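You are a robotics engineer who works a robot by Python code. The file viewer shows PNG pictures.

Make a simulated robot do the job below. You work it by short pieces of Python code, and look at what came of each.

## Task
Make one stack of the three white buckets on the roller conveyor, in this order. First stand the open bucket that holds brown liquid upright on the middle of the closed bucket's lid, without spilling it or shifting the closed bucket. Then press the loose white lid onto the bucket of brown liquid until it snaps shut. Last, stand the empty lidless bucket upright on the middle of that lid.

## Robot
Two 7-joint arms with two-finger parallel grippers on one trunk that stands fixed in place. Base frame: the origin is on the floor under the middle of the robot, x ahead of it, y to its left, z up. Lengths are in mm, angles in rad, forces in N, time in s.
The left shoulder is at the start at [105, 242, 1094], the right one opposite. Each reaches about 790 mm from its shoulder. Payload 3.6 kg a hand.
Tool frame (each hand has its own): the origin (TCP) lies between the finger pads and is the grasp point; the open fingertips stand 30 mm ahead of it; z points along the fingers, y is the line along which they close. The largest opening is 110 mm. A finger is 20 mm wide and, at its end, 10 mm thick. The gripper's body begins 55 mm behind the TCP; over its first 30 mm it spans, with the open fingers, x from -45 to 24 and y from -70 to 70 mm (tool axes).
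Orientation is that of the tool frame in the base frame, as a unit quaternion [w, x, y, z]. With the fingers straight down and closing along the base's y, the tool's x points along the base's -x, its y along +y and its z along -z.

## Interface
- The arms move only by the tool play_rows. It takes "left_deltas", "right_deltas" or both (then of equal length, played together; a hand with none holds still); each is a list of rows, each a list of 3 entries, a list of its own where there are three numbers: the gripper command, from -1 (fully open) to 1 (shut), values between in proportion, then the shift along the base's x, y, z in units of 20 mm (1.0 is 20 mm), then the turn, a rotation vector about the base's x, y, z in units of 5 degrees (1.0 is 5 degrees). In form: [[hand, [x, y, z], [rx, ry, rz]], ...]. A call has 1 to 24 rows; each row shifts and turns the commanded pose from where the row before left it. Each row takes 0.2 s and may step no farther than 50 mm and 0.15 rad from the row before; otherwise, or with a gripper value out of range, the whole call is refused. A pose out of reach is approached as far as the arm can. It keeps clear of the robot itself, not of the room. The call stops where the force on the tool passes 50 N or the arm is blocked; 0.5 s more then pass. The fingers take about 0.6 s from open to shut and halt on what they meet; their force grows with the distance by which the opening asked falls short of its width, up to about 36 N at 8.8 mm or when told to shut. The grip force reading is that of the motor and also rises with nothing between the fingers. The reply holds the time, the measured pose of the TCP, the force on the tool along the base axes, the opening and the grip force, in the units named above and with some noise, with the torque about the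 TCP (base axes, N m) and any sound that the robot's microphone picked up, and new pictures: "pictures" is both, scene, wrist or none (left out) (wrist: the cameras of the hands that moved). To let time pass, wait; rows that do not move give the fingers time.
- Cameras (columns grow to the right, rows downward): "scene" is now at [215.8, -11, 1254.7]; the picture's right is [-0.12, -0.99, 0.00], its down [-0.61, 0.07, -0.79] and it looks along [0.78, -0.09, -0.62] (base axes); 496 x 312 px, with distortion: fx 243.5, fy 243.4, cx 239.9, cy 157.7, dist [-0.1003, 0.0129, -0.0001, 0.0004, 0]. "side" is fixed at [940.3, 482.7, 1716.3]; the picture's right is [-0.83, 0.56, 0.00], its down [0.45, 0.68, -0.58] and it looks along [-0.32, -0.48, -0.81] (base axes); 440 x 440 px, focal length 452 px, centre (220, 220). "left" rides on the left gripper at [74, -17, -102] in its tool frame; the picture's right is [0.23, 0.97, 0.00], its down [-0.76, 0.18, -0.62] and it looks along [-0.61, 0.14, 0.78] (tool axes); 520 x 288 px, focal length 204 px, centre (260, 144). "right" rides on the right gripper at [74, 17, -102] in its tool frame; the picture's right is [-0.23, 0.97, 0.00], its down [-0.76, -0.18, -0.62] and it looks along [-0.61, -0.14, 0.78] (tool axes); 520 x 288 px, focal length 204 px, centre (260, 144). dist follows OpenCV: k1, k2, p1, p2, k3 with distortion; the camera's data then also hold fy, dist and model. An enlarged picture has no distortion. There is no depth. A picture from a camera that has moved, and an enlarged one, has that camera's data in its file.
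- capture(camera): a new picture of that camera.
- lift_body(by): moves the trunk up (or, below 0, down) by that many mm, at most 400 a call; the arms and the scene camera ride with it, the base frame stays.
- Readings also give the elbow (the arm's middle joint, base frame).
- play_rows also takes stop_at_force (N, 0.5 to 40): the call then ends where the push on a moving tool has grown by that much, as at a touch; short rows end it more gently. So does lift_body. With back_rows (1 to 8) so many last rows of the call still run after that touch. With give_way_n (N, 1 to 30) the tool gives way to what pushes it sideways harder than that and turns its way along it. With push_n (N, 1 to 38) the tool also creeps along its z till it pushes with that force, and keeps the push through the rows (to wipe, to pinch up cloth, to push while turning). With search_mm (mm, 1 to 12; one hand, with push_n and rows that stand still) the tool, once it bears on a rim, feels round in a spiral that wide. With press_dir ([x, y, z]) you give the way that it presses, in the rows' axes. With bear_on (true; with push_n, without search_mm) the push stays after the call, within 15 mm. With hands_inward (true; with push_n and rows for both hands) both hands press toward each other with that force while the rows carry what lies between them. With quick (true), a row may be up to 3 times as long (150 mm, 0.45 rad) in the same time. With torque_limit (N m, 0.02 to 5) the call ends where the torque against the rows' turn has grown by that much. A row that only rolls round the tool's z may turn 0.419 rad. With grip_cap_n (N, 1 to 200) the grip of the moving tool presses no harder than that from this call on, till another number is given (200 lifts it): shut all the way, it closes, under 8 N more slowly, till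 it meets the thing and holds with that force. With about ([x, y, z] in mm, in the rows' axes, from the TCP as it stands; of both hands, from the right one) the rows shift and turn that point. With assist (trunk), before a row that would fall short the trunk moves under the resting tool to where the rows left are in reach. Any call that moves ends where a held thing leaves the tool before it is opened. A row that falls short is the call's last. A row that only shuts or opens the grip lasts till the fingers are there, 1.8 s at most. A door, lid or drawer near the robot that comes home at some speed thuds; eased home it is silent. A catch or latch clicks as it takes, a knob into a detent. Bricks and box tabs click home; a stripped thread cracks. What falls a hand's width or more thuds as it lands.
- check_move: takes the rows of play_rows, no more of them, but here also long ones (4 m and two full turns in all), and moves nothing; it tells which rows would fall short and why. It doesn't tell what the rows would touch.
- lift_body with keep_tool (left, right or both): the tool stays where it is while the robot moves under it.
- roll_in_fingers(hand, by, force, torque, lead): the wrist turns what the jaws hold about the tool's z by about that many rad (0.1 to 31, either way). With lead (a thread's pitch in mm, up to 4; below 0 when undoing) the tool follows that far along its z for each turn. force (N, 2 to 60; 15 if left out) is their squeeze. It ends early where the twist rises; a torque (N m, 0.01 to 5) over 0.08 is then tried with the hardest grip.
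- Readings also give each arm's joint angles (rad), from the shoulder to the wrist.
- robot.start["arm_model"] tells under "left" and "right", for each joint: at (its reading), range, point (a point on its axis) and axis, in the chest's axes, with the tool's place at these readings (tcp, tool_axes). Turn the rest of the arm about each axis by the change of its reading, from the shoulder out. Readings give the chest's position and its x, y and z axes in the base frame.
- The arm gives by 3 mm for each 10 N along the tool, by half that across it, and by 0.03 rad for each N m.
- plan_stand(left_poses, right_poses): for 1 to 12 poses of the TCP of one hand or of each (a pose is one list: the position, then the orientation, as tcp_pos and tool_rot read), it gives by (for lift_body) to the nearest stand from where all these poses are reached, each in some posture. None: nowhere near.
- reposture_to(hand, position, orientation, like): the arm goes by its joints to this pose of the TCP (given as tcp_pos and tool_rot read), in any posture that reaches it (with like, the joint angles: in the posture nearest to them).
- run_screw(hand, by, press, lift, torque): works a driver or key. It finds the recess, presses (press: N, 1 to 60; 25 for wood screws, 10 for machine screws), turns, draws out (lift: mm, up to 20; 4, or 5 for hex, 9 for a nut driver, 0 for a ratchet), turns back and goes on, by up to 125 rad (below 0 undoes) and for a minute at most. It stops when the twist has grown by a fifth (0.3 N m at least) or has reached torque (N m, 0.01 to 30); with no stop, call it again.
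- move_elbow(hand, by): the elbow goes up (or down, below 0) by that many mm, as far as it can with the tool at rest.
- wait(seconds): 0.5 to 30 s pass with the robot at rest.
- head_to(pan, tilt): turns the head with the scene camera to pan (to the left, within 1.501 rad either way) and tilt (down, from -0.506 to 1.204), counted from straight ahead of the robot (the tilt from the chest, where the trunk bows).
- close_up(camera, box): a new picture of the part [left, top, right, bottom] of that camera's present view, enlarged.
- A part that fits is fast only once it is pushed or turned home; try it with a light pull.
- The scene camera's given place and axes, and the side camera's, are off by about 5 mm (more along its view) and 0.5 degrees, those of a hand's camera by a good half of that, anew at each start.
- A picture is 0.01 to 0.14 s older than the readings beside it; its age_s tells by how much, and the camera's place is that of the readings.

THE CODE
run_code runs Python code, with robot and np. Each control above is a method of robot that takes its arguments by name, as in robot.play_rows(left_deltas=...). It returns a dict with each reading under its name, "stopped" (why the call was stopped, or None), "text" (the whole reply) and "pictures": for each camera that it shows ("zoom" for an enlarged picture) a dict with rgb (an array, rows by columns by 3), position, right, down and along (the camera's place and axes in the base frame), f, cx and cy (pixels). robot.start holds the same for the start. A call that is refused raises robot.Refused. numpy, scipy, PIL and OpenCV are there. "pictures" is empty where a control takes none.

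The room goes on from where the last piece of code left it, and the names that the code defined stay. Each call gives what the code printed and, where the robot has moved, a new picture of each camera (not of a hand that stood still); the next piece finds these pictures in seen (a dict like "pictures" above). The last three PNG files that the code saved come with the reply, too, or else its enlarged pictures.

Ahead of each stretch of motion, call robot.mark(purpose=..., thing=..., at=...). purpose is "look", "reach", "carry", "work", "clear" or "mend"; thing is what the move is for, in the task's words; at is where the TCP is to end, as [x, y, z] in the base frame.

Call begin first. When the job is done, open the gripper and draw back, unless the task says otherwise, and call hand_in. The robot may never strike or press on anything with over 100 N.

Request:
begin()

```text
The code runs in /workdir/runs/start0.
t: 0.0
left_tcp_pos: [513.2, 248.5, 1122.1]
left_tool_rot: [0.0, -0.001, 1.0, 0.001]
left_ft_force: [-0.2, -0.8, 0.7]
left_wrist_torque: [0.01, 0.0, 0.01]
left_opening: 110.0
left_finger_force: 0.0
left_joint angles: [2.41, 0.766, -1.726, 1.59, 2.852, -2.302, 1.689]
left_elbow: [309.2, 436.9, 1225.1]
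right_tcp_pos: [452.0, -147.6, 1154.6]
right_tool_rot: [-0.001, 0.0, 1.0, 0.0]
right_ft_force: [-0.5, 0.1, -0.2]
right_wrist_torque: [0.0, 0.0, -0.02]
right_opening: 110.3
right_finger_force: 0.1
right_joint angles: [2.527, 0.592, -1.684, 1.707, -1.728, 2.218, -2.782]
right_elbow: [312.2, -392.0, 1271.7]
trunk travel left (down, up): [-211.0, 552.0]
chest position: [87.4, 0.1, 1097.1]
chest axes: [[0.9711, 0.0, -0.2387], [0.0, 1.0, 0.0], [0.2387, 0.0, 0.9711]]
head pan, tilt: [-0.117, 0.665]
at 0 s; pictures: scene, right, left, side
```

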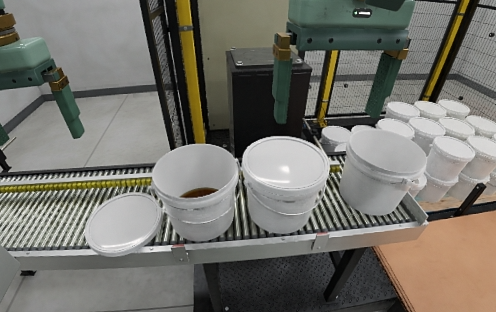

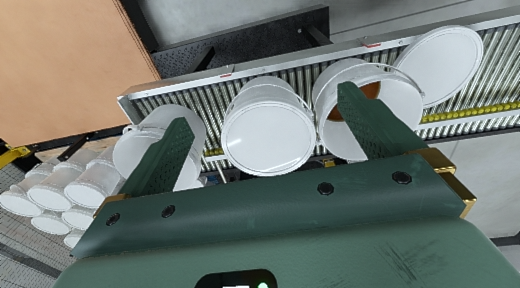

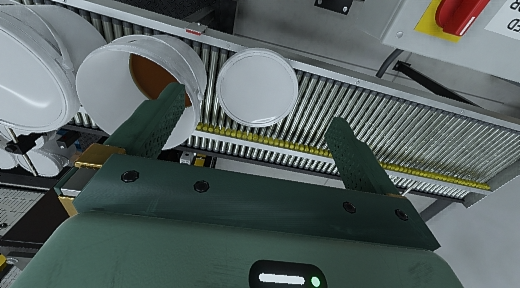

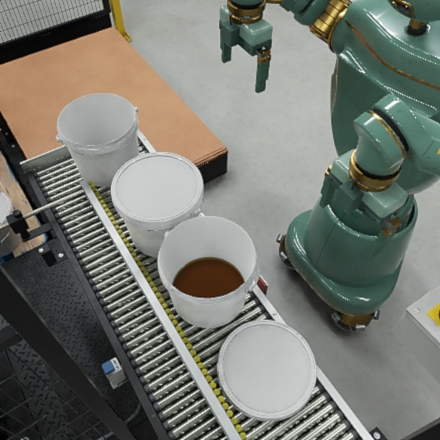

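```python
from PIL import Image
import json
print(robot.start.keys())
for k,v in robot.start['pictures'].items():
    print(k,{a:b for a,b in v.items() if a!='rgb'}, v['rgb'].shape)
print(robot.start['arm_model'])
Z={}
def zoom(cam,box,name):
    r=robot.close_up(camera=cam,box=box)
    p=r['pictures']['zoom']; Z[name]=p
    Image.fromarray(p['rgb']).save(name+'.png')
    print(name,{a:b for a,b in p.items() if a!='rgb'}, p['rgb'].shape)
    return p
zoom('scene',[70,120,260,270],'s1')
zoom('scene',[230,110,440,260],'s2')
zoom('side',[140,200,330,430],'d1')
```

```text
dict_keys(['stopped', 'text', 't', 'left_tcp_pos', 'left_tool_rot', 'left_ft_force', 'left_wrist_torque', 'left_opening', 'left_finger_force', 'left_joint angles', 'left_elbow', 'right_tcp_pos', 'right_tool_rot', 'right_ft_force', 'right_wrist_torque', 'right_opening', 'right_finger_force', 'right_joint angles', 'right_elbow', 'trunk travel left (down, up)', 'chest position', 'chest axes', 'head pan, tilt', 'pictures', 'arm_model'])
scene {'position': array([ 215.8,  -11. , 1254.7]), 'right': array([-1.158e-01, -9.933e-01,  1.000e-04]), 'down': array([-0.614 ,  0.0715, -0.786 ]), 'along': array([ 0.7807, -0.0911, -0.6182]), 'f': 243.5, 'cx': 239.9, 'cy': 157.7, 'fy': 243.4, 'dist': array([-1.003e-01,  1.290e-02, -1.000e-04,  4.000e-04,  0.000e+00]), 'model': 'radial', 'age_s': 0.112} (312, 496, 3)
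right {'position': array([ 378.7, -132.1, 1257.7]), 'right': array([ 0.2267,  0.974 , -0.    ]), 'down': array([ 0.7615, -0.1772,  0.6234]), 'along': array([ 0.6072, -0.1413, -0.7819]), 'f': 204.1, 'cx': 260.0, 'cy': 144.0, 'age_s': 0.116} (288, 520, 3)
left {'position': array([ 438.2,  230.8, 1224.7]), 'right': array([-2.283e-01,  9.736e-01,  7.000e-04]), 'down': array([0.7613, 0.178 , 0.6234]), 'along': array([ 0.6069,  0.1428, -0.7818]), 'f': 204.1, 'cx': 260.0, 'cy': 144.0, 'age_s': 0.124} (288, 520, 3)
side {'position': array([ 940.3,  482.7, 1716.3]), 'right': array([-0.8295,  0.5585,  0.    ]), 'down': array([ 0.4549,  0.6756, -0.5802]), 'along': array([-0.3241, -0.4813, -0.8145]), 'f': 451.8, 'cx': 220.0, 'cy': 220.0, 'age_s': 0.117} (440, 440, 3)
{'left': {'at': [2.4096, 0.7669, -1.72578, 1.58947, 2.85134, -2.30279, 1.68913], 'range': [[-1.15192, 2.96706], [-0.40143, 2.56563], [-2.56563, 2.56563], [0.03491, 2.51327], [-2.86234, 2.86234], [-2.86234, 2.86234], [-3.00197, 3.00197]], 'point': [[19.3, 173.6, 0.2], [19.2, 241.7, 0.2], [64.3, 306.6, 50.3], [186.0, 437.4, 179.3], [252.3, 390.5, 231.7], [362.7, 248.7, 309.4], [375.8, 248.7, 256.0]], 'axis': [[0.0, -1.0, 0.0], [-0.7443, 0.0, 0.6679], [-0.4809, -0.6938, -0.536], [0.6638, 0.1112, -0.7396], [-0.5637, 0.7243, -0.397], [-0.9545, 0.1013, 0.2804], [-0.2387, -0.0001, 0.9711]], 'slides': [False, False, False, False, False, False, False], 'tcp': [408.1, 248.7, 124.9], 'tool_axes': [[-0.9711, -0.001, -0.2387], [-0.001, 1.0, -0.0001], [0.2387, 0.0001, -0.9711]]}, 'right': {'at': [2.52706, 0.59097, -1.68407, 1.70623, -1.72788, 2.21831, -2.78275], 'range': [[-1.15192, 2.96706], [-0.40143, 2.56563], [-2.56563, 2.56563], [0.03491, 2.51327], [-2.86234, 2.86234], [-2.86234, 2.86234], [-3.00197, 3.00197]], 'point': [[19.3,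 -173.7, 0.1], [19.3, -241.8, 0.1], [64.0, -293.9, 63.7], [180.5, -391.5, 223.2], [227.5, -322.1, 271.3], [294.7, -147.3, 328.5], [307.8, -147.3, 275.1]], 'axis': [[0.0, -1.0, 0.0], [0.8174, 0.0, -0.576], [0.4784, -0.5572, 0.6788], [-0.7759, 0.0938, 0.6238], [0.3428, 0.8928, 0.2922], [-0.1762, 0.8107, -0.5584], [0.2384, -0.0001, -0.9712]], 'slides': [False, False, False, False, False, False, False], 'tcp': [340.0, -147.3, 144.0], 'tool_axes': [[-0.9712, -0.0003, -0.2384], [-0.0002, 1.0, -0.0001], [0.2384, -0.0001, -0.9712]]}}
s1 {'position': array([ 215.8,  -11. , 1254.7]), 'right': array([-1.158e-01, -9.933e-01,  1.000e-04]), 'down': array([-0.614 ,  0.0715, -0.786 ]), 'along': array([ 0.7807, -0.0911, -0.6182]), 'f': 470.6, 'cx': 405.5, 'cy': 76.9, 'age_s': 0.112} (312, 496, 3)
s2 {'position': array([ 215.8,  -11. , 1254.7]), 'right': array([-1.158e-01, -9.933e-01,  1.000e-04]), 'down': array([-0.614 ,  0.0715, -0.786 ]), 'along': array([ 0.7807, -0.0911, -0.6182]), 'f': 463.1, 'cx': 48.8, 'cy': 97.8, 'age_s': 0.112} (312, 496, 3)
d1 {'position': array([ 940.3,  482.7, 1716.3]), 'right': array([-0.8295,  0.5585,  0.    ]), 'down': array([ 0.4549,  0.6756, -0.5802]), 'along': array([-0.3241, -0.4813, -0.8145]), 'f': 864.3, 'cx': 191.3, 'cy': 38.3, 'age_s': 0.117} (440, 440, 3)
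at 0 s; pictures: s1.png, s2.png, d1.png
```

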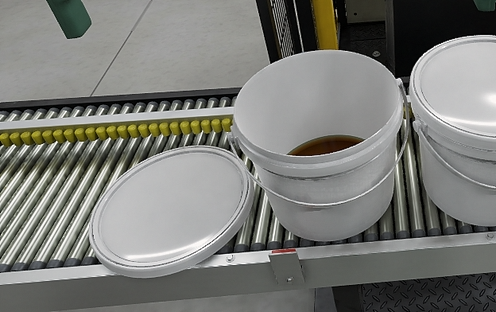

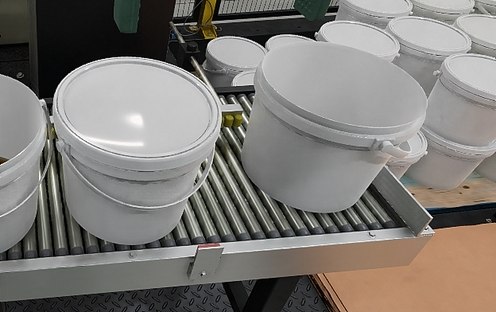

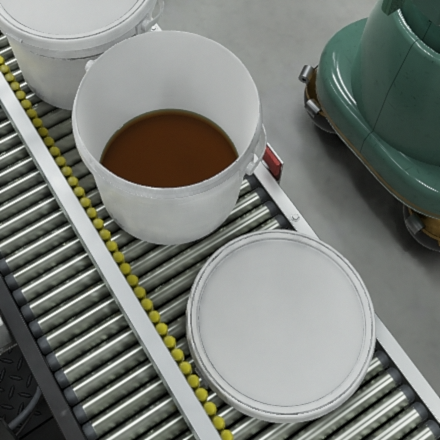

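```python
def zoom(cam,box,name,up=2):
    r=robot.close_up(camera=cam,box=box)
    p=r['pictures']['zoom']; Z[name]=p
    im=Image.fromarray(p['rgb']); im.resize((im.width*up,im.height*up),Image.LANCZOS).save(name+'.png')
    print(name,{a:b for a,b in p.items() if a in('f','cx','cy')}, p['rgb'].shape)
    return p
zoom('scene',[75,185,185,265],'s_lid')
zoom('side',[205,305,330,430],'d_lid')
zoom('left',[190,30,330,140],'l_lid')
```

```text
s_lid {'f': 864.0, 'cx': 660.3, 'cy': -97.6} (312, 496, 3)
d_lid {'f': 1590.3, 'cx': 52.8, 'cy': -299.2} (440, 440, 3)
l_lid {'f': 534.5, 'cx': 260.0, 'cy': 298.5} (288, 520, 3)
at 0 s; pictures: s_lid.png, d_lid.png, l_lid.png
```

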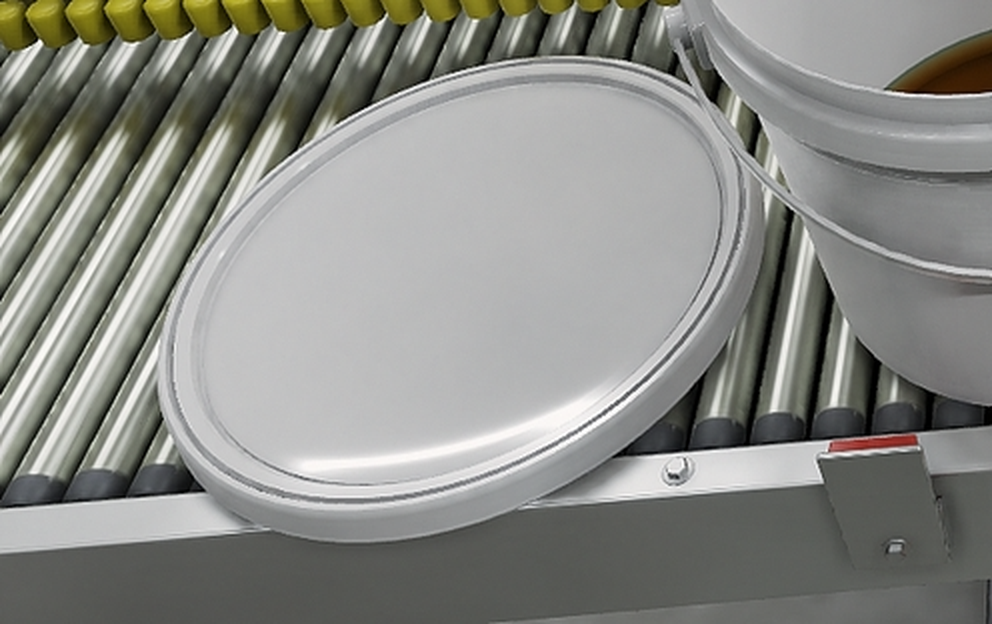

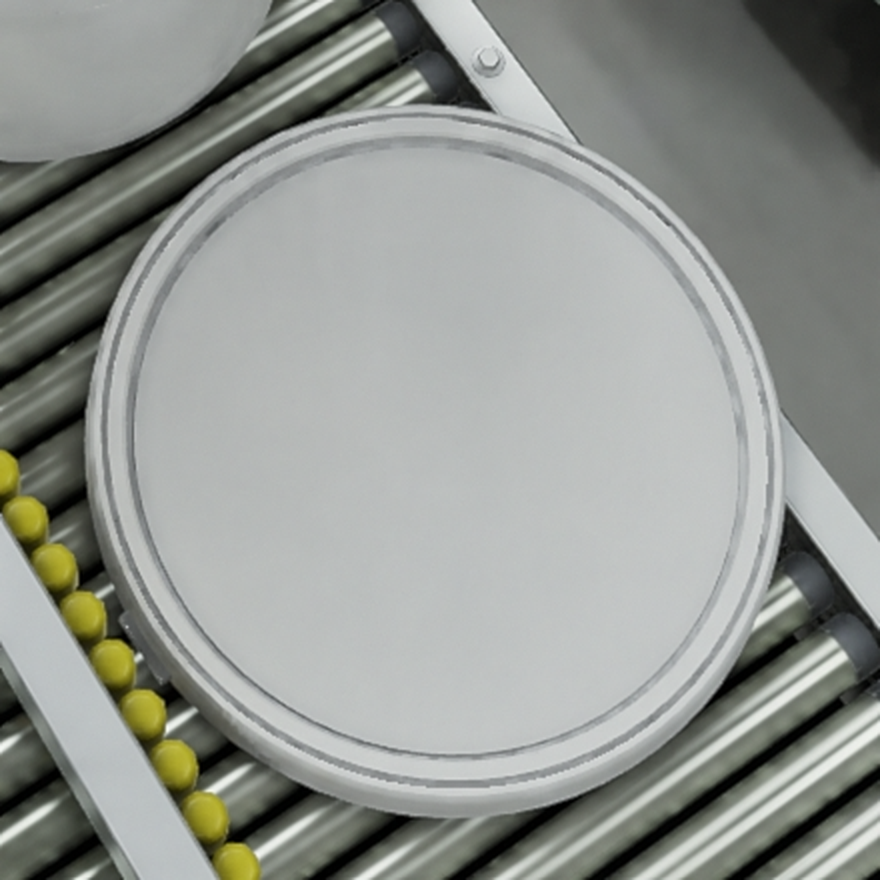

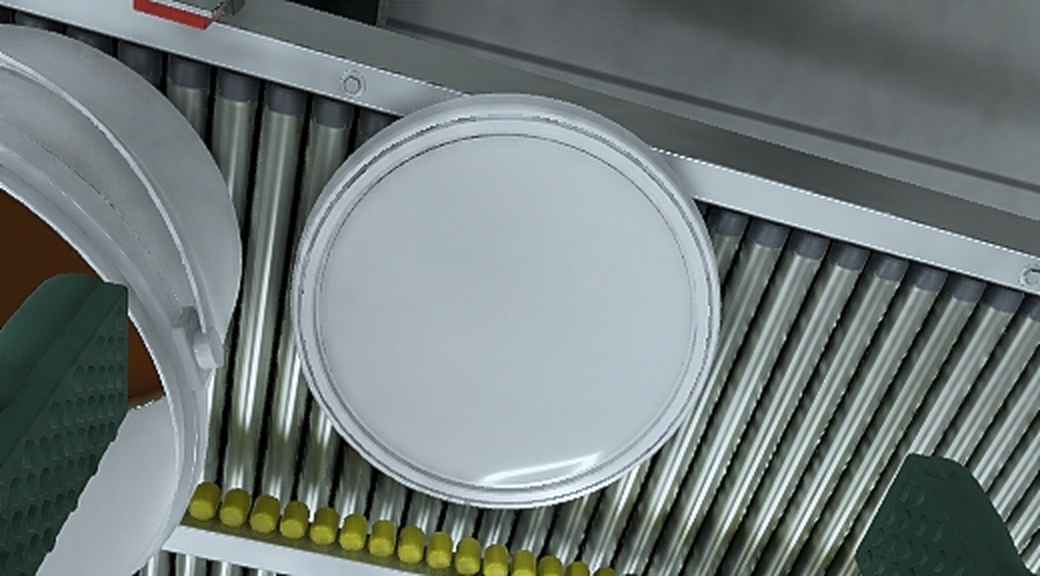

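```python
zoom('scene',[135,135,255,250],'s_liq')
zoom('side',[145,205,275,335],'d_liq')
zoom('left',[60,20,230,160],'l_liq')
```

```text
s_liq {'f': 638.6, 'cx': 370.4, 'cy': 60.6} (312, 496, 3)
d_liq {'f': 1529.1, 'cx': 253.8, 'cy': 50.8} (440, 440, 3)
l_liq {'f': 419.9, 'cx': 496.6, 'cy': 255.1} (288, 520, 3)
at 0 s; pictures: s_liq.png, d_liq.png, l_liq.png
```

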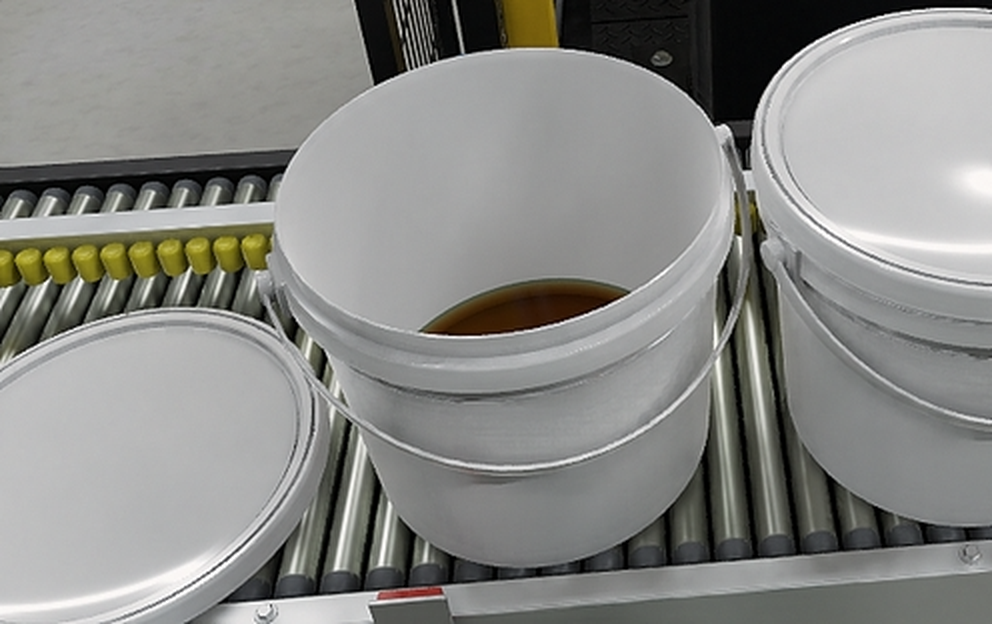

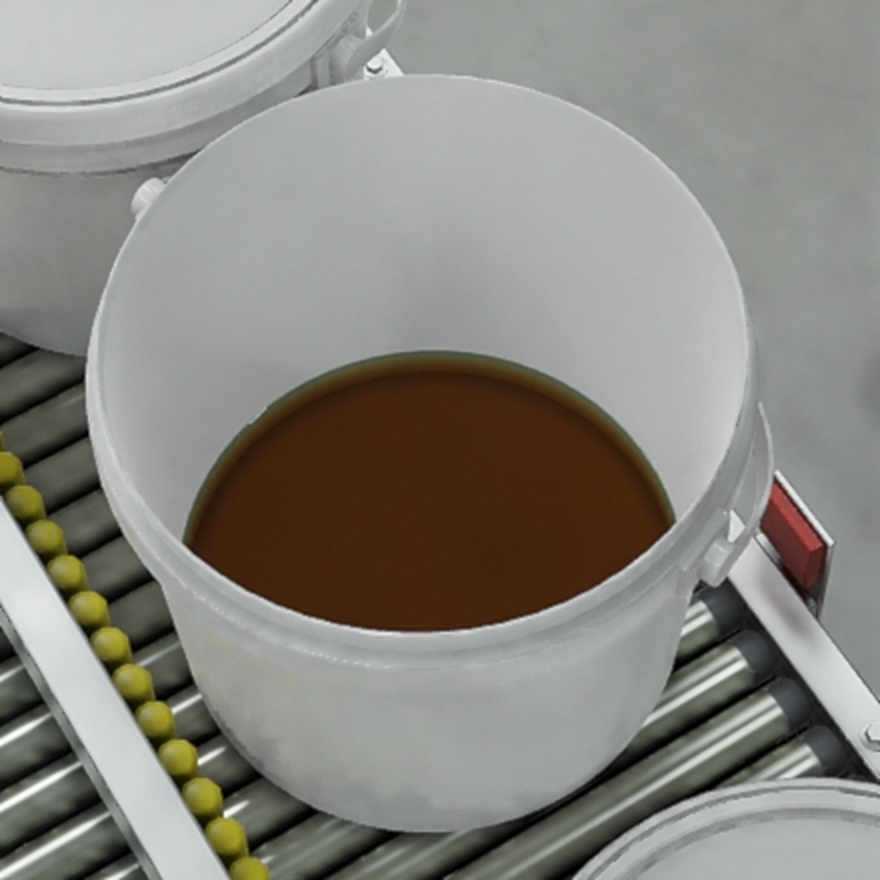

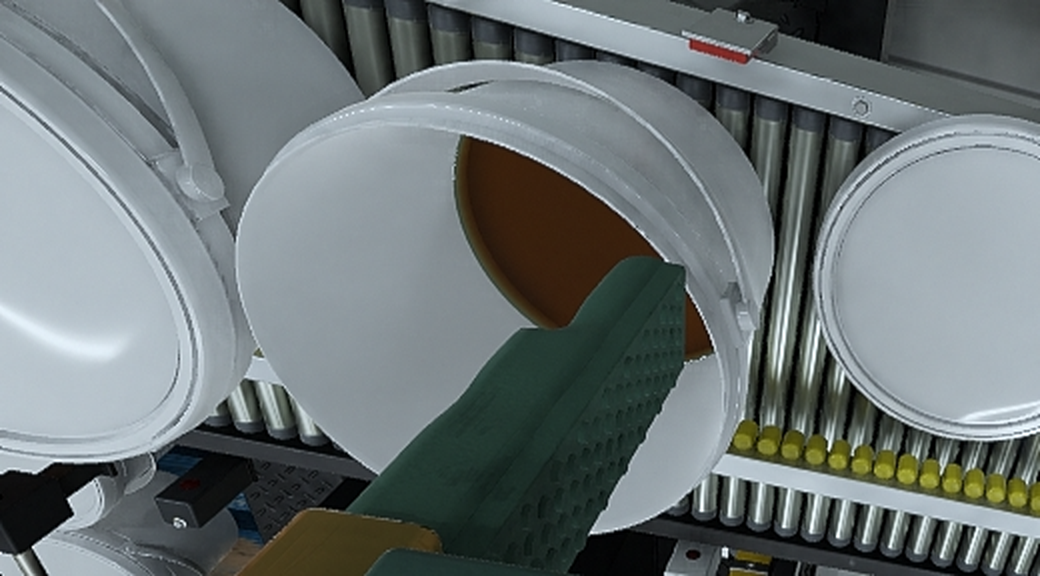

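```python
zoom('scene',[230,128,340,240],'s_cl')
zoom('side',[98,140,220,262],'d_cl')
zoom('right',[205,65,335,185],'r_cl')
```

```text
s_cl {'f': 659.8, 'cx': 121.9, 'cy': 81.8} (312, 496, 3)
d_cl {'f': 1629.4, 'cx': 440.0, 'cy': 288.5} (440, 440, 3)
r_cl {'f': 489.9, 'cx': 236.0, 'cy': 189.6} (288, 520, 3)
at 0 s; pictures: s_cl.png, d_cl.png, r_cl.png
```

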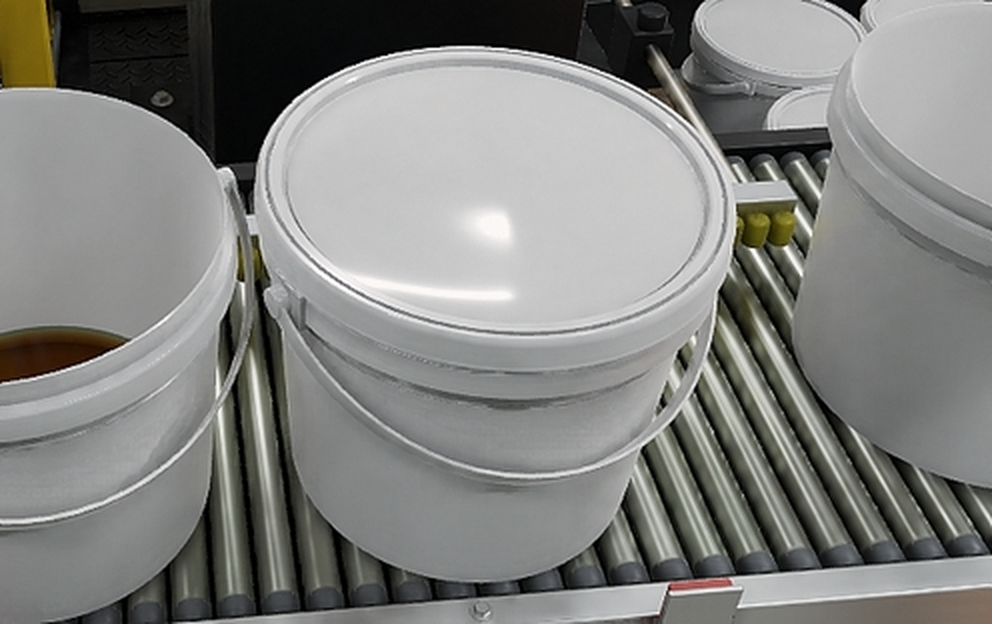

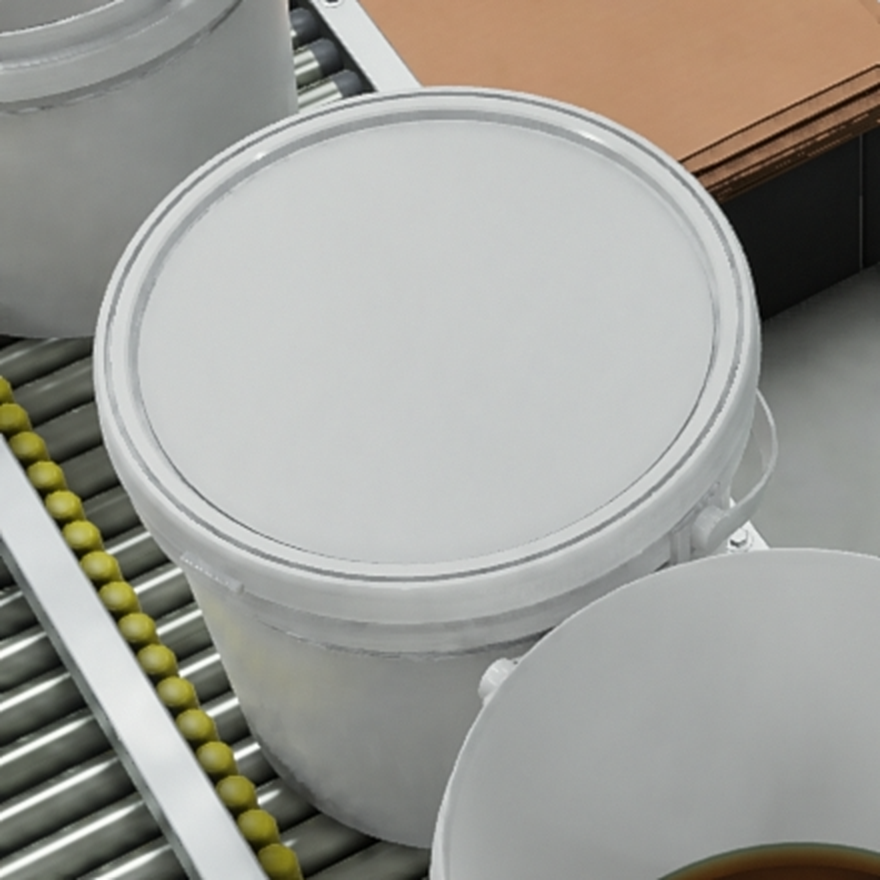

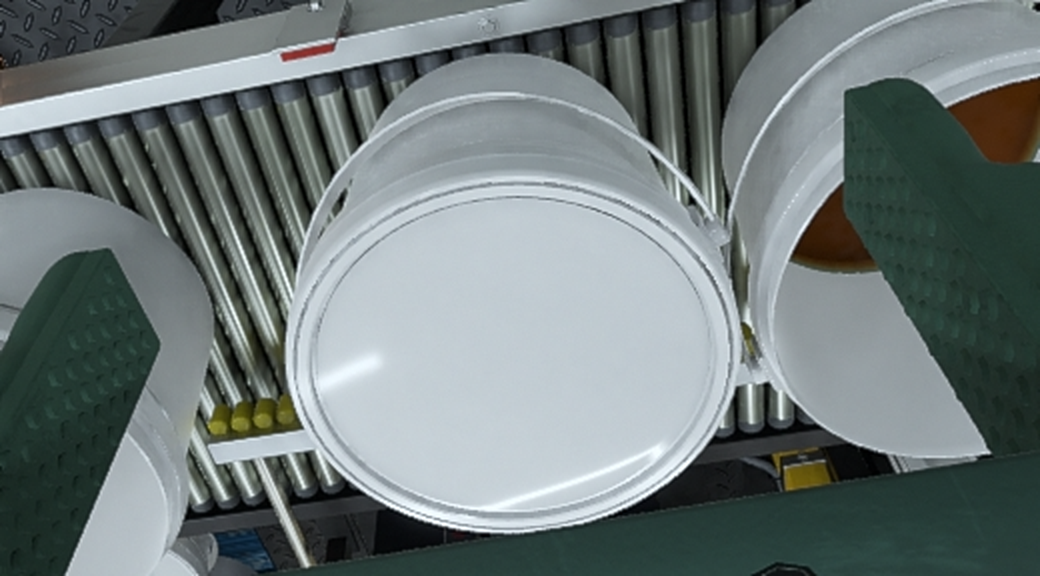

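```python
zoom('scene',[325,115,440,225],'s_em')
zoom('side',[42,80,157,195],'d_em')
zoom('right',[100,90,220,200],'r_em')
```

```text
s_em {'f': 637.6, 'cx': -148.8, 'cy': 120.4} (312, 496, 3)
d_em {'f': 1728.6, 'cx': 681.0, 'cy': 535.7} (440, 440, 3)
r_em {'f': 534.5, 'cx': 521.8, 'cy': 141.4} (288, 520, 3)
at 0 s; pictures: s_em.png, d_em.png, r_em.png
```

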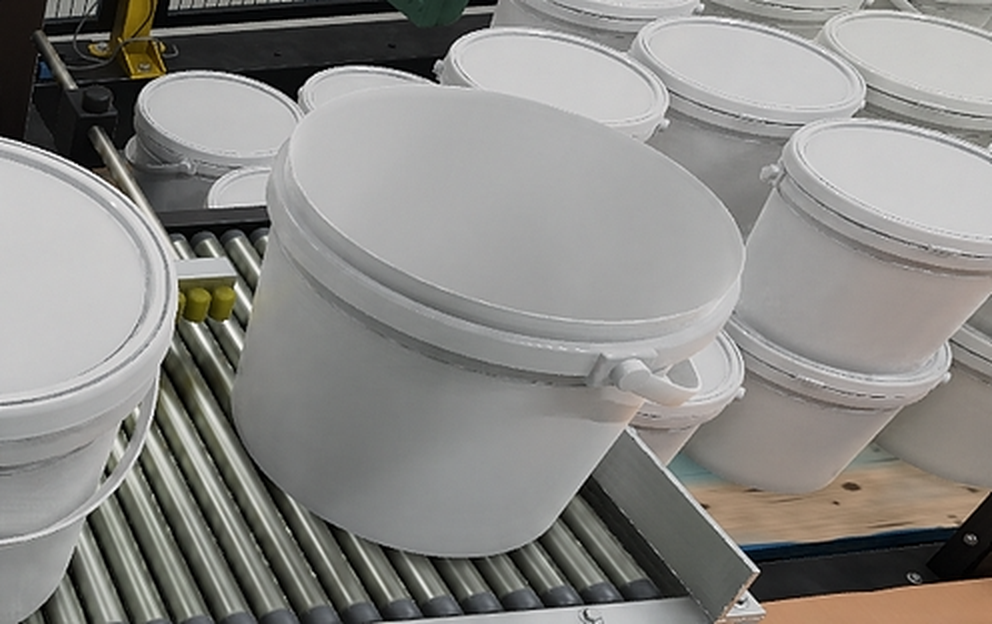

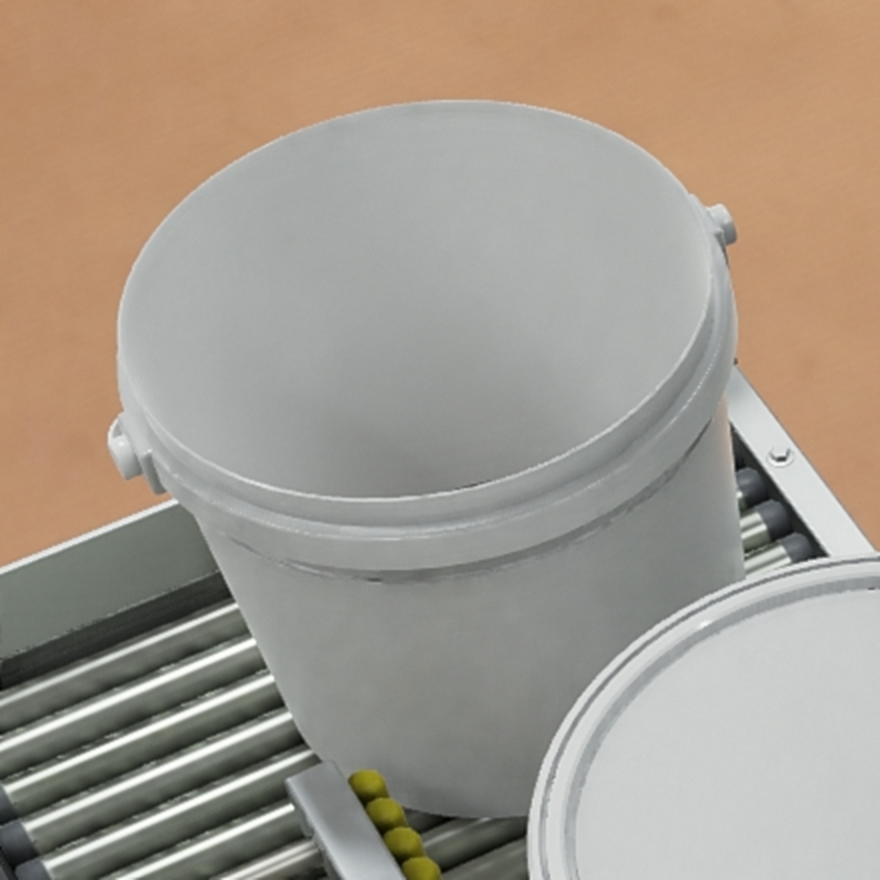

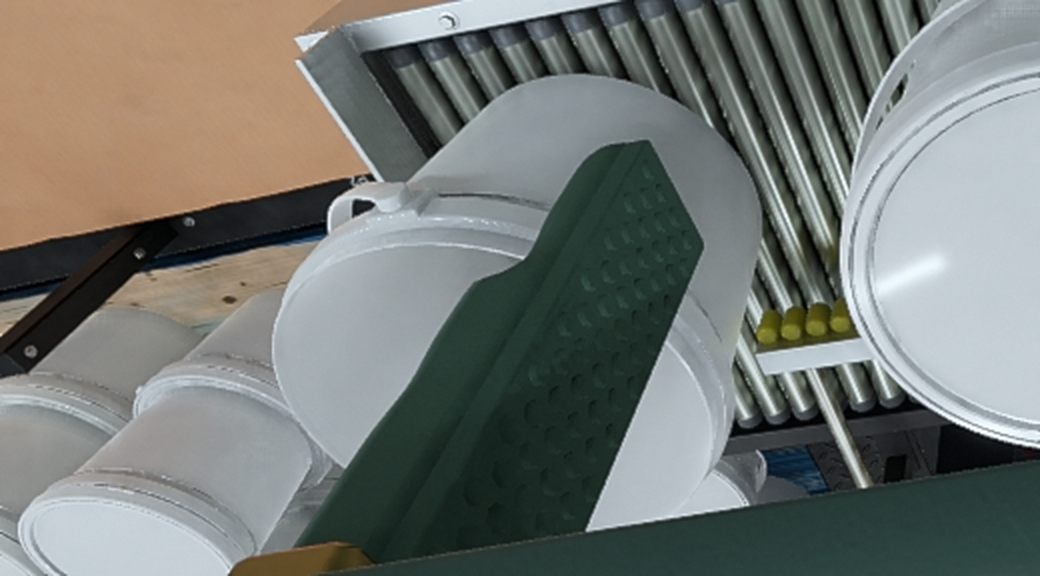

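```python
from scipy.optimize import least_squares
from scipy.spatial.transform import Rotation as Rot
from PIL import ImageDraw
import cv2
def ray(p,u,v,up=2):
    x=(u/up-p['cx'])/p['f']; y=(v/up-p['cy'])/p['f']
    d=p['along']+x*p['right']+y*p['down']
    return np.array(p['position'],float), d/np.linalg.norm(d)
def proj(p,P,up=2):
    P=np.atleast_2d(P)-p['position']
    z=P@p['along']; x=P@p['right']/z; y=P@p['down']/z
    if 'dist' in p and p['dist'] is not None:
        k1,k2,p1,p2,k3=p['dist']; r2=x*x+y*y; s=1+k1*r2+k2*r2*r2
        x,y=x*s+2*p1*x*y+p2*(r2+2*x*x), y*s+p1*(r2+2*y*y)+2*p2*x*y
    return np.c_[x*p['f']+p['cx'], y*p.get('fy',p['f'])+p['cy']]*up
def tri(obs):
    A=np.zeros((3,3));b=np.zeros(3);rs=[]
    for n,u,v in obs:
        o,d=ray(Z[n],u,v);M=np.eye(3)-np.outer(d,d);A+=M;b+=M@o;rs.append((o,d))
    P=np.linalg.solve(A,b)
    return P.round(1),[round(float(np.linalg.norm(np.cross(P-o,d))),1) for o,d in rs]
def onz(n,u,v,z,up=2):
    o,d=ray(Z[n],u,v,up);return o+d*(z-o[2])/d[2]
print('bolt1',tri([('s_lid',678,466),('d_lid',487,58),('l_lid',352,85)]))
print('bolt2',tri([('s_cl',481,608),('d_cl',739,539),('r_cl',488,24)]))
print('bolt3',tri([('s_em',592,615),('d_em',780,455),('r_em',447,21)]))
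def fitc(obs,x0):
    def res(x):
        out=[]
        for n,pts in obs.items():
            for u,v in pts:
                P=onz(n,u,v,x[2]); out.append(np.hypot(P[0]-x[0],P[1]-x[1])-x[3])
        return out
    s=least_squares(res,x0); return s.x.round(1), np.round(s.fun,1)
liq={'s_liq':[(274,220),(300,152),(372,88),(450,57),(540,48),(620,61),(690,102),(724,165),(700,235),(630,293),(540,329),(450,337),(370,325),(300,282)],
 'd_liq':[(430,74),(300,97),(200,150),(125,240),(95,370),(125,480),(190,555),(300,615),(430,632),(570,603),(680,520),(745,400),(738,280),(670,170),(560,98)],
 'l_liq':[(237,250),(270,178),(330,138),(400,125),(470,134),(560,172),(640,235),(250,335),(300,412),(375,470)]}
print('liq',fitc(liq,[550,50,950,100]))
em={'s_em':[(290,150),(320,105),(400,85),(500,94),(600,123),(690,172),(743,245),(720,295),(620,322),(500,308),(400,272),(320,212)],
 'd_em':[(460,100),(330,118),(220,170),(140,250),(119,340),(150,420),(240,480),(360,499),(490,485),(610,432),(690,345),(711,260),(680,182),(590,122)],
 'r_em':[(273,340),(290,295),(340,258),(420,244),(500,253),(285,395),(330,455)]}
print('em',fitc(em,[550,-350,950,100]))
# inner floor circle of the lids
cl={'s_cl':[(288,180),(310,125),(370,84),(460,66),(560,77),(650,120),(705,200),(690,260),(640,300),(540,323),(430,306),(340,260)],
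 'd_cl':[(138,370),(160,280),(240,190),(340,138),(460,120),(580,143),(680,220),(714,320),(680,430),(600,505),(500,551),(400,564),(280,543),(180,474)],
 'r_cl':[(315,360),(340,280),(420,217),(520,197),(620,217),(690,275),(716,350),(690,430),(620,488),(520,511),(420,491),(340,430)]}
print('cl',fitc(cl,[550,-150,950,90]))
lid={'s_lid':[(205,350),(240,250),(330,162),(440,105),(560,82),(660,102),(718,180),(700,270),(620,368),(520,435),(420,470),(330,477),(240,440)],
 'd_lid':[(135,440),(165,310),(260,195),(420,148),(570,182),(690,290),(741,450),(710,610),(610,718),(460,755),(300,713),(180,600)],
 'l_lid':[(320,310),(345,222),(420,153),(510,134),(600,160),(670,225),(696,310),(670,400),(600,463),(510,484),(420,460),(345,392)]}
print('lid',fitc(lid,[500,250,800,90]))
```

```text
bolt1 (array([577.8, 180.3, 687. ]), [3.0, 0.8, 3.2])
bolt2 (array([ 567.6, -167.2,  692.5]), [0.4, 1.0, 1.3])
bolt3 (array([ 558.1, -517.6,  693.6]), [2.4, 0.4, 2.4])
liq (array([678.1,  44.2, 869.3, 103.8]), array([ 0.9, -2.5, -2.9, -2.7, -4.2, -4.9, -5.4, -3.2, -3.3, -3.5, -1.3,
       -0.3,  1.6,  1.9,  1. ,  0.7,  1.7,  1.6,  1.5,  2. ,  1.2,  0.7,
        0.2,  1.3,  0.6,  1.8,  1.2,  0.8,  1.2,  1.4, -1.4, -1.7, -0.9,
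       -0.4, -0.3, -0.3,  4.8,  6.7,  3.9]))
em (array([ 693.8, -486.6,  871.6,  104.6]), array([ 4.4,  2.1, -1.2, -5. , -5.4, -5. , -6.4, -6.4, -2.7,  2.2,  5.9,
        5.1,  2.8,  3.8,  3.2,  2.5,  0. , -0.5, -1.6, -3.6, -2.4, -1.3,
       -1.6, -0.4,  1.3,  2.1,  2.9,  1.3, -0.4, -2.7, -3.9,  4.2,  6.2]))
cl (array([ 674.3, -181. ,  874.9,   95.8]), array([-0.3, -3.9, -6.4, -6.8, -5. , -4. , -2.2, -1.1, -0.3,  0.5, -0.7,
       -0.8,  1.7,  1.2,  0.7,  1.7,  2.1,  2. ,  0.1, -1.3, -2. , -2.7,
       -1.7, -1.1,  0. ,  1. ,  1. ,  0.2, -0.5, -0.6,  1.1,  2.2,  4.6,
        6.6,  7.2,  5. ,  1.6,  1. ]))
lid (array([673.9, 275.9, 695.2,  95.6]), array([-7.1, -7.3, -7.5, -5.3, -0.9,  3.4,  3.7,  0.4, -3.6, -4.4, -4.2,
       -3.7, -4.9,  0.4, -0. ,  1.7,  2. ,  3.7,  3.7,  1.8,  2.1,  1.9,
       -0.1, -0.2,  0.7, -1.1, -1.5, -0.2,  0.9,  1.9,  4.5,  6.9,  7.1,
        5.3,  2.5, -1.2, -1.6]))
at 0 s; pictures: none, as the robot has not moved
```

```python
from scipy.ndimage import map_coordinates, gaussian_filter, gaussian_filter1d
def unwrap(n,c,z,r0,r1,na=720,nr=120,nrm=None):
    p=Z[n];g=p['rgb'].astype(float)
    A=np.linspace(-np.pi,np.pi,na,endpoint=False);R=np.linspace(r0,r1,nr)
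    aa,rr=np.meshgrid(A,R)
    P=np.c_[(c[0]+rr*np.cos(aa)).ravel(),(c[1]+rr*np.sin(aa)).ravel(),np.full(aa.size,z)]
    uv=proj(p,P,1)-0.5
    return np.stack([map_coordinates(g[...,k],[uv[:,1],uv[:,0]],order=3,cval=0).reshape(aa.shape) for k in range(3)],-1).clip(0,255)
def fit1(n,pts,z):
    P=np.array([onz(n,u,v,z) for u,v in pts])
    s=least_squares(lambda x:np.hypot(P[:,0]-x[0],P[:,1]-x[1])-x[2],[P[:,0].mean(),P[:,1].mean(),100]);return s.x,np.abs(s.fun).max()
ims=[]
F1={}
for d,z in((liq,870),(em,870),(cl,873),(lid,700)):
    for n,pts in d.items():
        x,e=fit1(n,pts,z);F1[n]=(x,z);print(n,x.round(1),round(e,1))
        ims.append(unwrap(n,x,z,x[2]-10,x[2]+20,na=1080,nr=121))
Image.fromarray(np.vstack(ims[:6]).astype(np.uint8)).save('u1.png')
Image.fromarray(np.vstack(ims[6:]).astype(np.uint8)).save('u2.png')
```

```text
s_liq [675.4  46.3 101.3] 1.9
d_liq [678.4  44.3 104.8] 0.9
l_liq [681.7  44.6 106.5] 2.1
s_em [ 696.5 -482.4  103.8] 2.3
d_em [ 692.6 -491.4  105.1] 1.1
r_em [ 697.8 -492.9  106. ] 0.4
s_cl [ 673.5 -181.2   93.6] 2.1
d_cl [ 673.9 -184.5   96.2] 1.4
r_cl [ 678.8 -179.5   98.9] 1.9
s_lid [671.4 269.1  91.7] 2.9
d_lid [673.5 276.8  96.7] 1.0
l_lid [671.6 279.7  96.7] 1.7
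at 0 s; pictures: u1.png, u2.png
```

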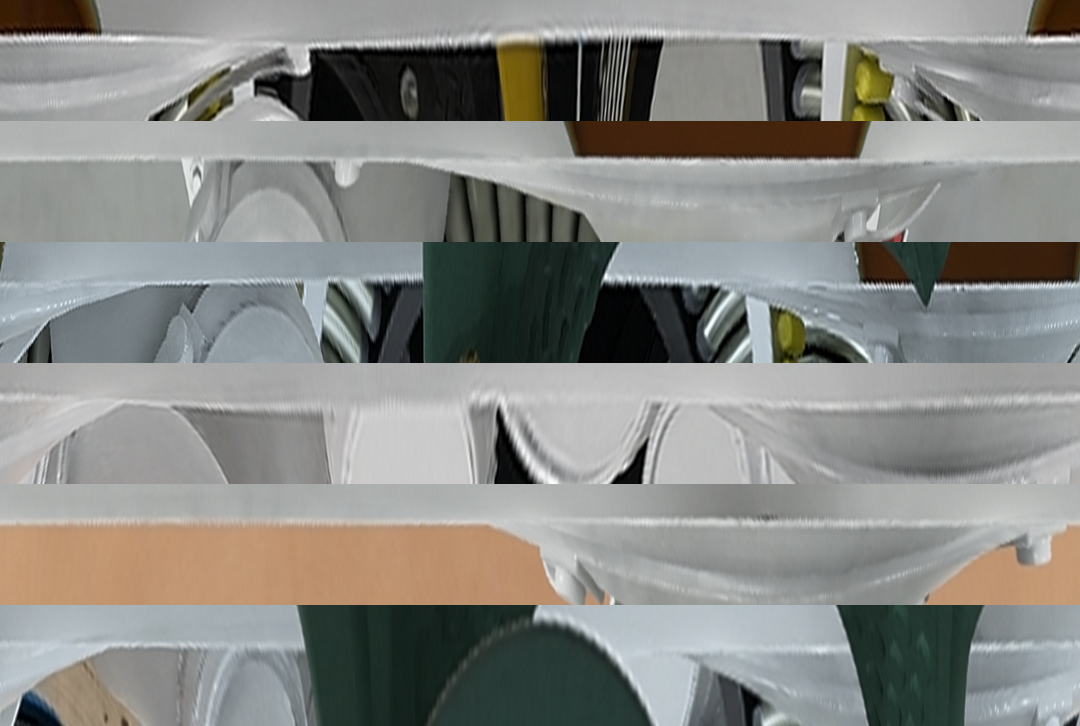

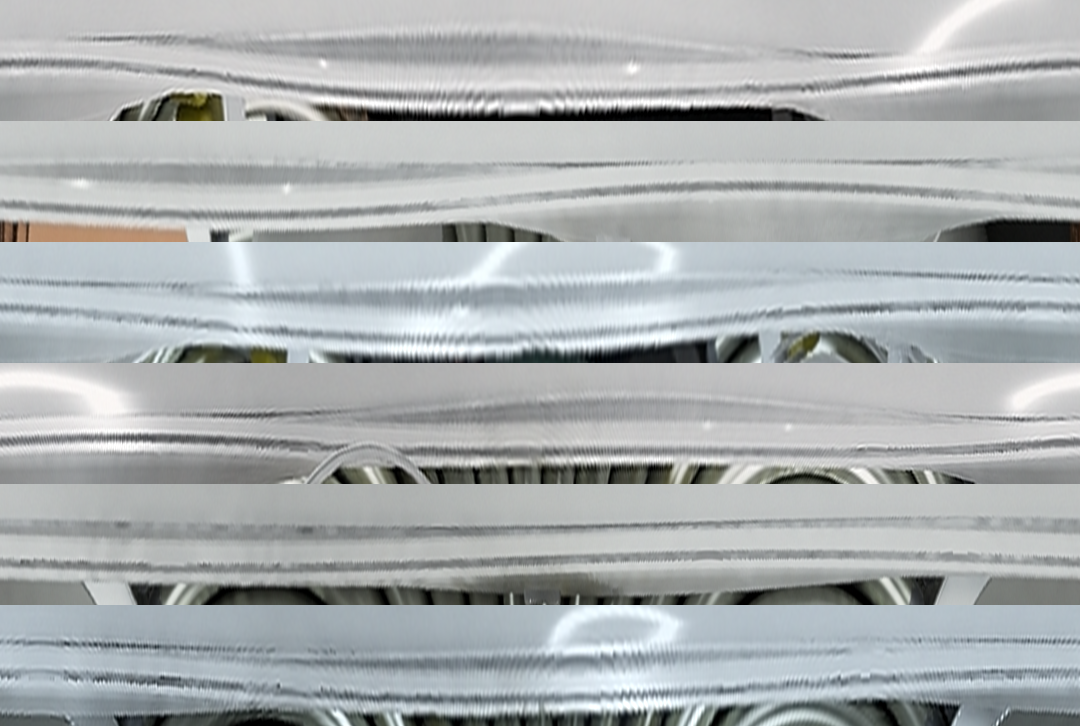

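```python
def trace(n,knots,sign,win=7,skip=[],c=None,z=None):
    x,z=F1[n] if c is None else (c,z)
    U=unwrap(n,x,z,x[2]-10,x[2]+20,na=1080,nr=121).mean(-1)
    U=gaussian_filter(U,(1.2,4),mode='wrap')
    kn=np.array(knots);out=[]
    for c_ in range(0,1080,15):
        if any(a<=c_<=b for a,b in skip):continue
        r0=int(round(np.interp(c_,kn[:,0],kn[:,1])))
        seg=sign*U[r0-win:r0+win+1,c_];i=seg.argmax()
        if i in(0,2*win):continue
        rr=x[2]-10+(r0-win+i)*0.25;a=-np.pi+c_*2*np.pi/1080
        out.append(proj(Z[n],[x[0]+rr*np.cos(a),x[1]+rr*np.sin(a),z])[0])
    return np.array(out)
T={}
T['s_cl']=trace('s_cl',[(0,62),(100,65),(200,76),(300,88),(400,95),(540,98),(720,93),(900,77),(1000,66),(1080,62)],-1)
T['d_cl']=trace('d_cl',[(0,83),(200,94),(400,86),(600,69),(750,64),(900,70),(1080,83)],-1)
T['r_cl']=trace('r_cl',[(0,67),(200,83),(400,99),(540,99),(700,86),(900,67),(1080,66)],-1)
T['s_lid']=trace('s_lid',[(0,78),(130,74),(300,84),(540,89),(800,88),(950,85),(1080,78)],-1,skip=[(300,430)])
T['d_lid']=trace('d_lid',[(0,79),(200,84),(400,80),(600,74),(800,71),(1080,78)],-1)
T['l_lid']=trace('l_lid',[(0,71),(150,75),(300,91),(450,96),(700,91),(900,80),(1080,71)],-1)
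T['s_liq']=trace('s_liq',[(0,37),(300,42),(540,37),(800,41),(1080,36)],1)
T['d_liq']=trace('d_liq',[(0,38),(1080,38)],1,skip=[(170,210)])
T['l_liq']=trace('l_liq',[(0,40),(1080,40)],1,skip=[(410,630),(890,960)])
T['s_em']=trace('s_em',[(0,35),(120,35),(300,45),(500,37),(700,38),(850,45),(1080,35)],1,skip=[(320,480),(650,760)])
T['d_em']=trace('d_em',[(0,38),(1080,38)],1)
T['r_em']=trace('r_em',[(0,40),(1080,40)],1,skip=[(290,680),(860,1020)])
bolts=[[('s_lid',678,466),('d_lid',487,58),('l_lid',352,85)],[('s_cl',481,608),('d_cl',739,539),('r_cl',488,24)],[('s_em',592,615),('d_em',780,455),('r_em',447,21)]]
def corr(p,c):
    R=Rot.from_rotvec(c[3:]).as_matrix();q=dict(p)
    q['position']=p['position']+c[:3]
    for k in('right','down','along'):q[k]=R@p[k]
    return q
def rays(p,uv,up=2):
    uv=np.atleast_2d(uv)/up
    return p['along']+((uv[:,0]-p['cx'])/p['f'])[:,None]*p['right']+((uv[:,1]-p['cy'])/p['f'])[:,None]*p['down']
def cres(p,uv,C,r,n=np.array([0,0,1.])):
    d=rays(p,uv);t=((C-p['position'])@n)/(d@n);P=p['position']+d*t[:,None]
    return np.linalg.norm(P-C,axis=1)-r
ci={'s':0,'d':1,'l':2,'r':3}
def BA(x):
    cams=x[:24].reshape(4,6);o=x[24:]
    C={'liq':(np.array([o[0],o[1],o[2]]),o[3],np.array([0,0,1.])),'em':(np.array([o[4],o[5],o[2]]),o[3],np.array([0,0,1.])),
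       'cl':(o[6:9],o[9],np.array([0,0,1.])),'lid':(o[10:13],o[9],np.array([o[13],o[14],1.]))}
    out=[]
    for n,uv in T.items():
        out+=list(cres(corr(Z[n],cams[ci[n[0]]]),uv,*C[n[2:]])/1.0)
    for k,b in enumerate(bolts):
        P=o[15+3*k:18+3*k]
        for n,u,v in b:
            p=corr(Z[n],cams[ci[n[0]]]);d=rays(p,[u,v])[0];d/=np.linalg.norm(d)
            out+=list(np.cross(P-p['position'],d)/0.8)
    for k,(a,b) in enumerate(((4,.006),(4,.006),(2,.004),(2,.004))):
        out+=list(cams[k,:3]/a)+list(cams[k,3:]/b)
    return np.array(out)
x0=np.r_[np.zeros(24),678,44,870,104,694,-487,674,-181,877,104,674,276,703,0,0,578,180,690,568,-167,690,558,-517,690]
s=least_squares(BA,x0,loss='soft_l1',x_scale='jac')
np.set_printoptions(suppress=True,linewidth=150)
sd=np.sqrt(np.diag(np.linalg.inv(s.jac.T@s.jac)))
print(s.x[:24].reshape(4,6).round(4));print(s.x[24:].round(3));print(sd[24:].round(2));print(np.std(s.fun))
CAM=s.x[:24].reshape(4,6).copy()
```

```text
[[-11.154   -1.0107  12.6057   0.0117  -0.0068  -0.002 ]
 [ -2.5361   1.3771   1.4315  -0.0001   0.0015  -0.0008]
 [  1.2315  -1.6654  -0.0062   0.0039  -0.0016   0.0008]
 [  0.4383   1.4984  -1.6745  -0.0011   0.0014  -0.0005]]
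[ 676.765   49.501  878.187  103.619  689.709 -482.414  671.605 -179.073  884.433  104.865  671.712  278.537  712.3      0.004    0.001  576.018
  184.549  698.883  564.629 -164.804  697.521  554.071 -514.809  697.597]
[2.02 1.84 2.75 0.55 2.35 3.6  2.04 2.34 2.72 0.55 2.14 2.06 3.5  0.   0.   1.94 1.91 3.74 1.95 2.37 3.82 2.24 3.94 3.83]
0.3328050529318336
at 0 s; pictures: none, as the robot has not moved
```

```python
Zraw=dict(Z)
for n in list(Z):
    if n[0] in ci and n[1]=='_': Z[n]=corr(Zraw[n],CAM[ci[n[0]]])
cn={'scene':0,'side':1,'left':2,'right':3}
def zoom(cam,box,name,up=2,save=True):
    r=robot.close_up(camera=cam,box=box)
    p=r['pictures']['zoom']; Zraw[name]=p; Z[name]=corr(p,CAM[cn[cam]])
    im=Image.fromarray(p['rgb'])
    if save: im.resize((im.width*up,im.height*up),Image.LANCZOS).save(name+'.png')
    return p
zoom('scene',[80,222,140,262],'s_lid2')
zoom('scene',[215,150,275,200],'s_gap')
zoom('side',[212,360,282,430],'d_lid2')
print('lug liq L',tri([('s_liq',264,282),('d_liq',718,572),('l_liq',752,313)]))
print('lug liq R',tri([('s_liq',727,133),('d_liq',146,192),('r_cl',750,358)]))
print('lug cl L',tri([('s_cl',272,301),('d_cl',712,535),('r_cl',724,234)]))
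print('lug em near',tri([('s_em',632,376),('d_em',730,222),('r_em',390,195)]))
for n,u,v in [('l_lid',650,147),('l_lid',1030,246),('l_lid',300,48),('d_lid',578,143),('d_lid',785,412),('s_lid',0,553),('s_lid',530,508)]:
    print('frame outer',n,onz(n,u,v,696).round(1))
for n,pts in {'s_liq':[(440,550),(520,568),(600,558),(680,495)],'d_liq':[(260,775),(340,820),(430,832),(530,810),(620,745)],'l_liq':[(680,82),(740,140),(773,220)],'s_cl':[(330,520),(400,565),(480,581),(560,567)],'s_em':[(270,482),(350,530),(470,557)],'r_em':[(580,74),(660,95),(730,150)],'r_cl':[(440,68),(510,53),(580,72)]}.items():
    c={'liq':(676.8,49.5),'cl':(671.6,-179.1),'em':(689.7,-482.4)}[n[2:]]
    for z in(695,700,705):print('bottom',n,z,[round(float(np.linalg.norm(onz(n,u,v,z)[:2]-c)),1) for u,v in pts])
for z in(730,740,750,760):
    print('liquid',z,[round(float(np.linalg.norm(onz(n,u,v,z)[:2]-(676.8,49.5))),1) for n,u,v in [('d_liq',430,351),('d_liq',185,535),('d_liq',675,515),('s_liq',560,279),('l_liq',455,190)]])
```

```text
lug liq L (array([638.7, 159.7, 855.6]), [2.0, 0.9, 2.0])
lug liq R (array([714.2, -61.2, 856.5]), [4.2, 1.9, 5.4])
lug cl L (array([629.6, -69.7, 856.8]), [0.9, 0.2, 1.0])
lug em near (array([ 571.9, -475.4,  858.4]), [0.1, 0.4, 0.5])
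frame outer l_lid [571.3 325.7 696. ]
frame outer l_lid [573.4 526.3 696. ]
frame outer l_lid [566.5 159.8 696. ]
frame outer d_lid [568.6 224.9 696. ]
frame outer d_lid [570.9 333.4 696. ]
frame outer s_lid [573.7 416.  696. ]
frame outer s_lid [567.9 235.2 696. ]
bottom s_liq 695 [92.0, 91.3, 94.0, 91.2]
bottom s_liq 700 [94.3, 94.5, 97.3, 93.5]
bottom s_liq 705 [96.6, 97.8, 100.6, 95.8]
bottom d_liq 695 [92.1, 92.1, 91.1, 90.4, 89.7]
bottom d_liq 700 [93.5, 94.0, 93.2, 92.3, 91.0]
bottom d_liq 705 [94.9, 95.8, 95.2, 94.1, 92.3]
bottom l_liq 695 [95.7, 94.0, 92.1]
bottom l_liq 700 [97.5, 95.9, 93.5]
bottom l_liq 705 [99.3, 97.8, 94.8]
bottom s_cl 695 [89.7, 89.2, 90.0, 92.2]
bottom s_cl 700 [92.2, 92.6, 93.4, 94.7]
bottom s_cl 705 [94.8, 96.1, 96.9, 97.4]
bottom s_em 695 [92.9, 89.2, 90.9]
bottom s_em 700 [97.2, 94.4, 94.7]
bottom s_em 705 [101.6, 99.5, 98.7]
bottom r_em 695 [90.8, 89.5, 89.0]
bottom r_em 700 [93.4, 92.9, 91.9]
bottom r_em 705 [96.2, 96.2, 94.9]
bottom r_cl 695 [90.5, 90.7, 90.5]
bottom r_cl 700 [92.1, 92.5, 91.9]
bottom r_cl 705 [93.8, 94.3, 93.4]
liquid 730 [84.0, 88.6, 89.7, 78.6, 85.1]
liquid 740 [78.0, 87.2, 88.4, 68.7, 80.6]
liquid 750 [72.0, 86.1, 87.3, 58.8, 76.5]
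liquid 760 [66.1, 85.3, 86.6, 49.2, 72.9]
at 0 s; pictures: s_lid2.png, s_gap.png, d_lid2.png
```

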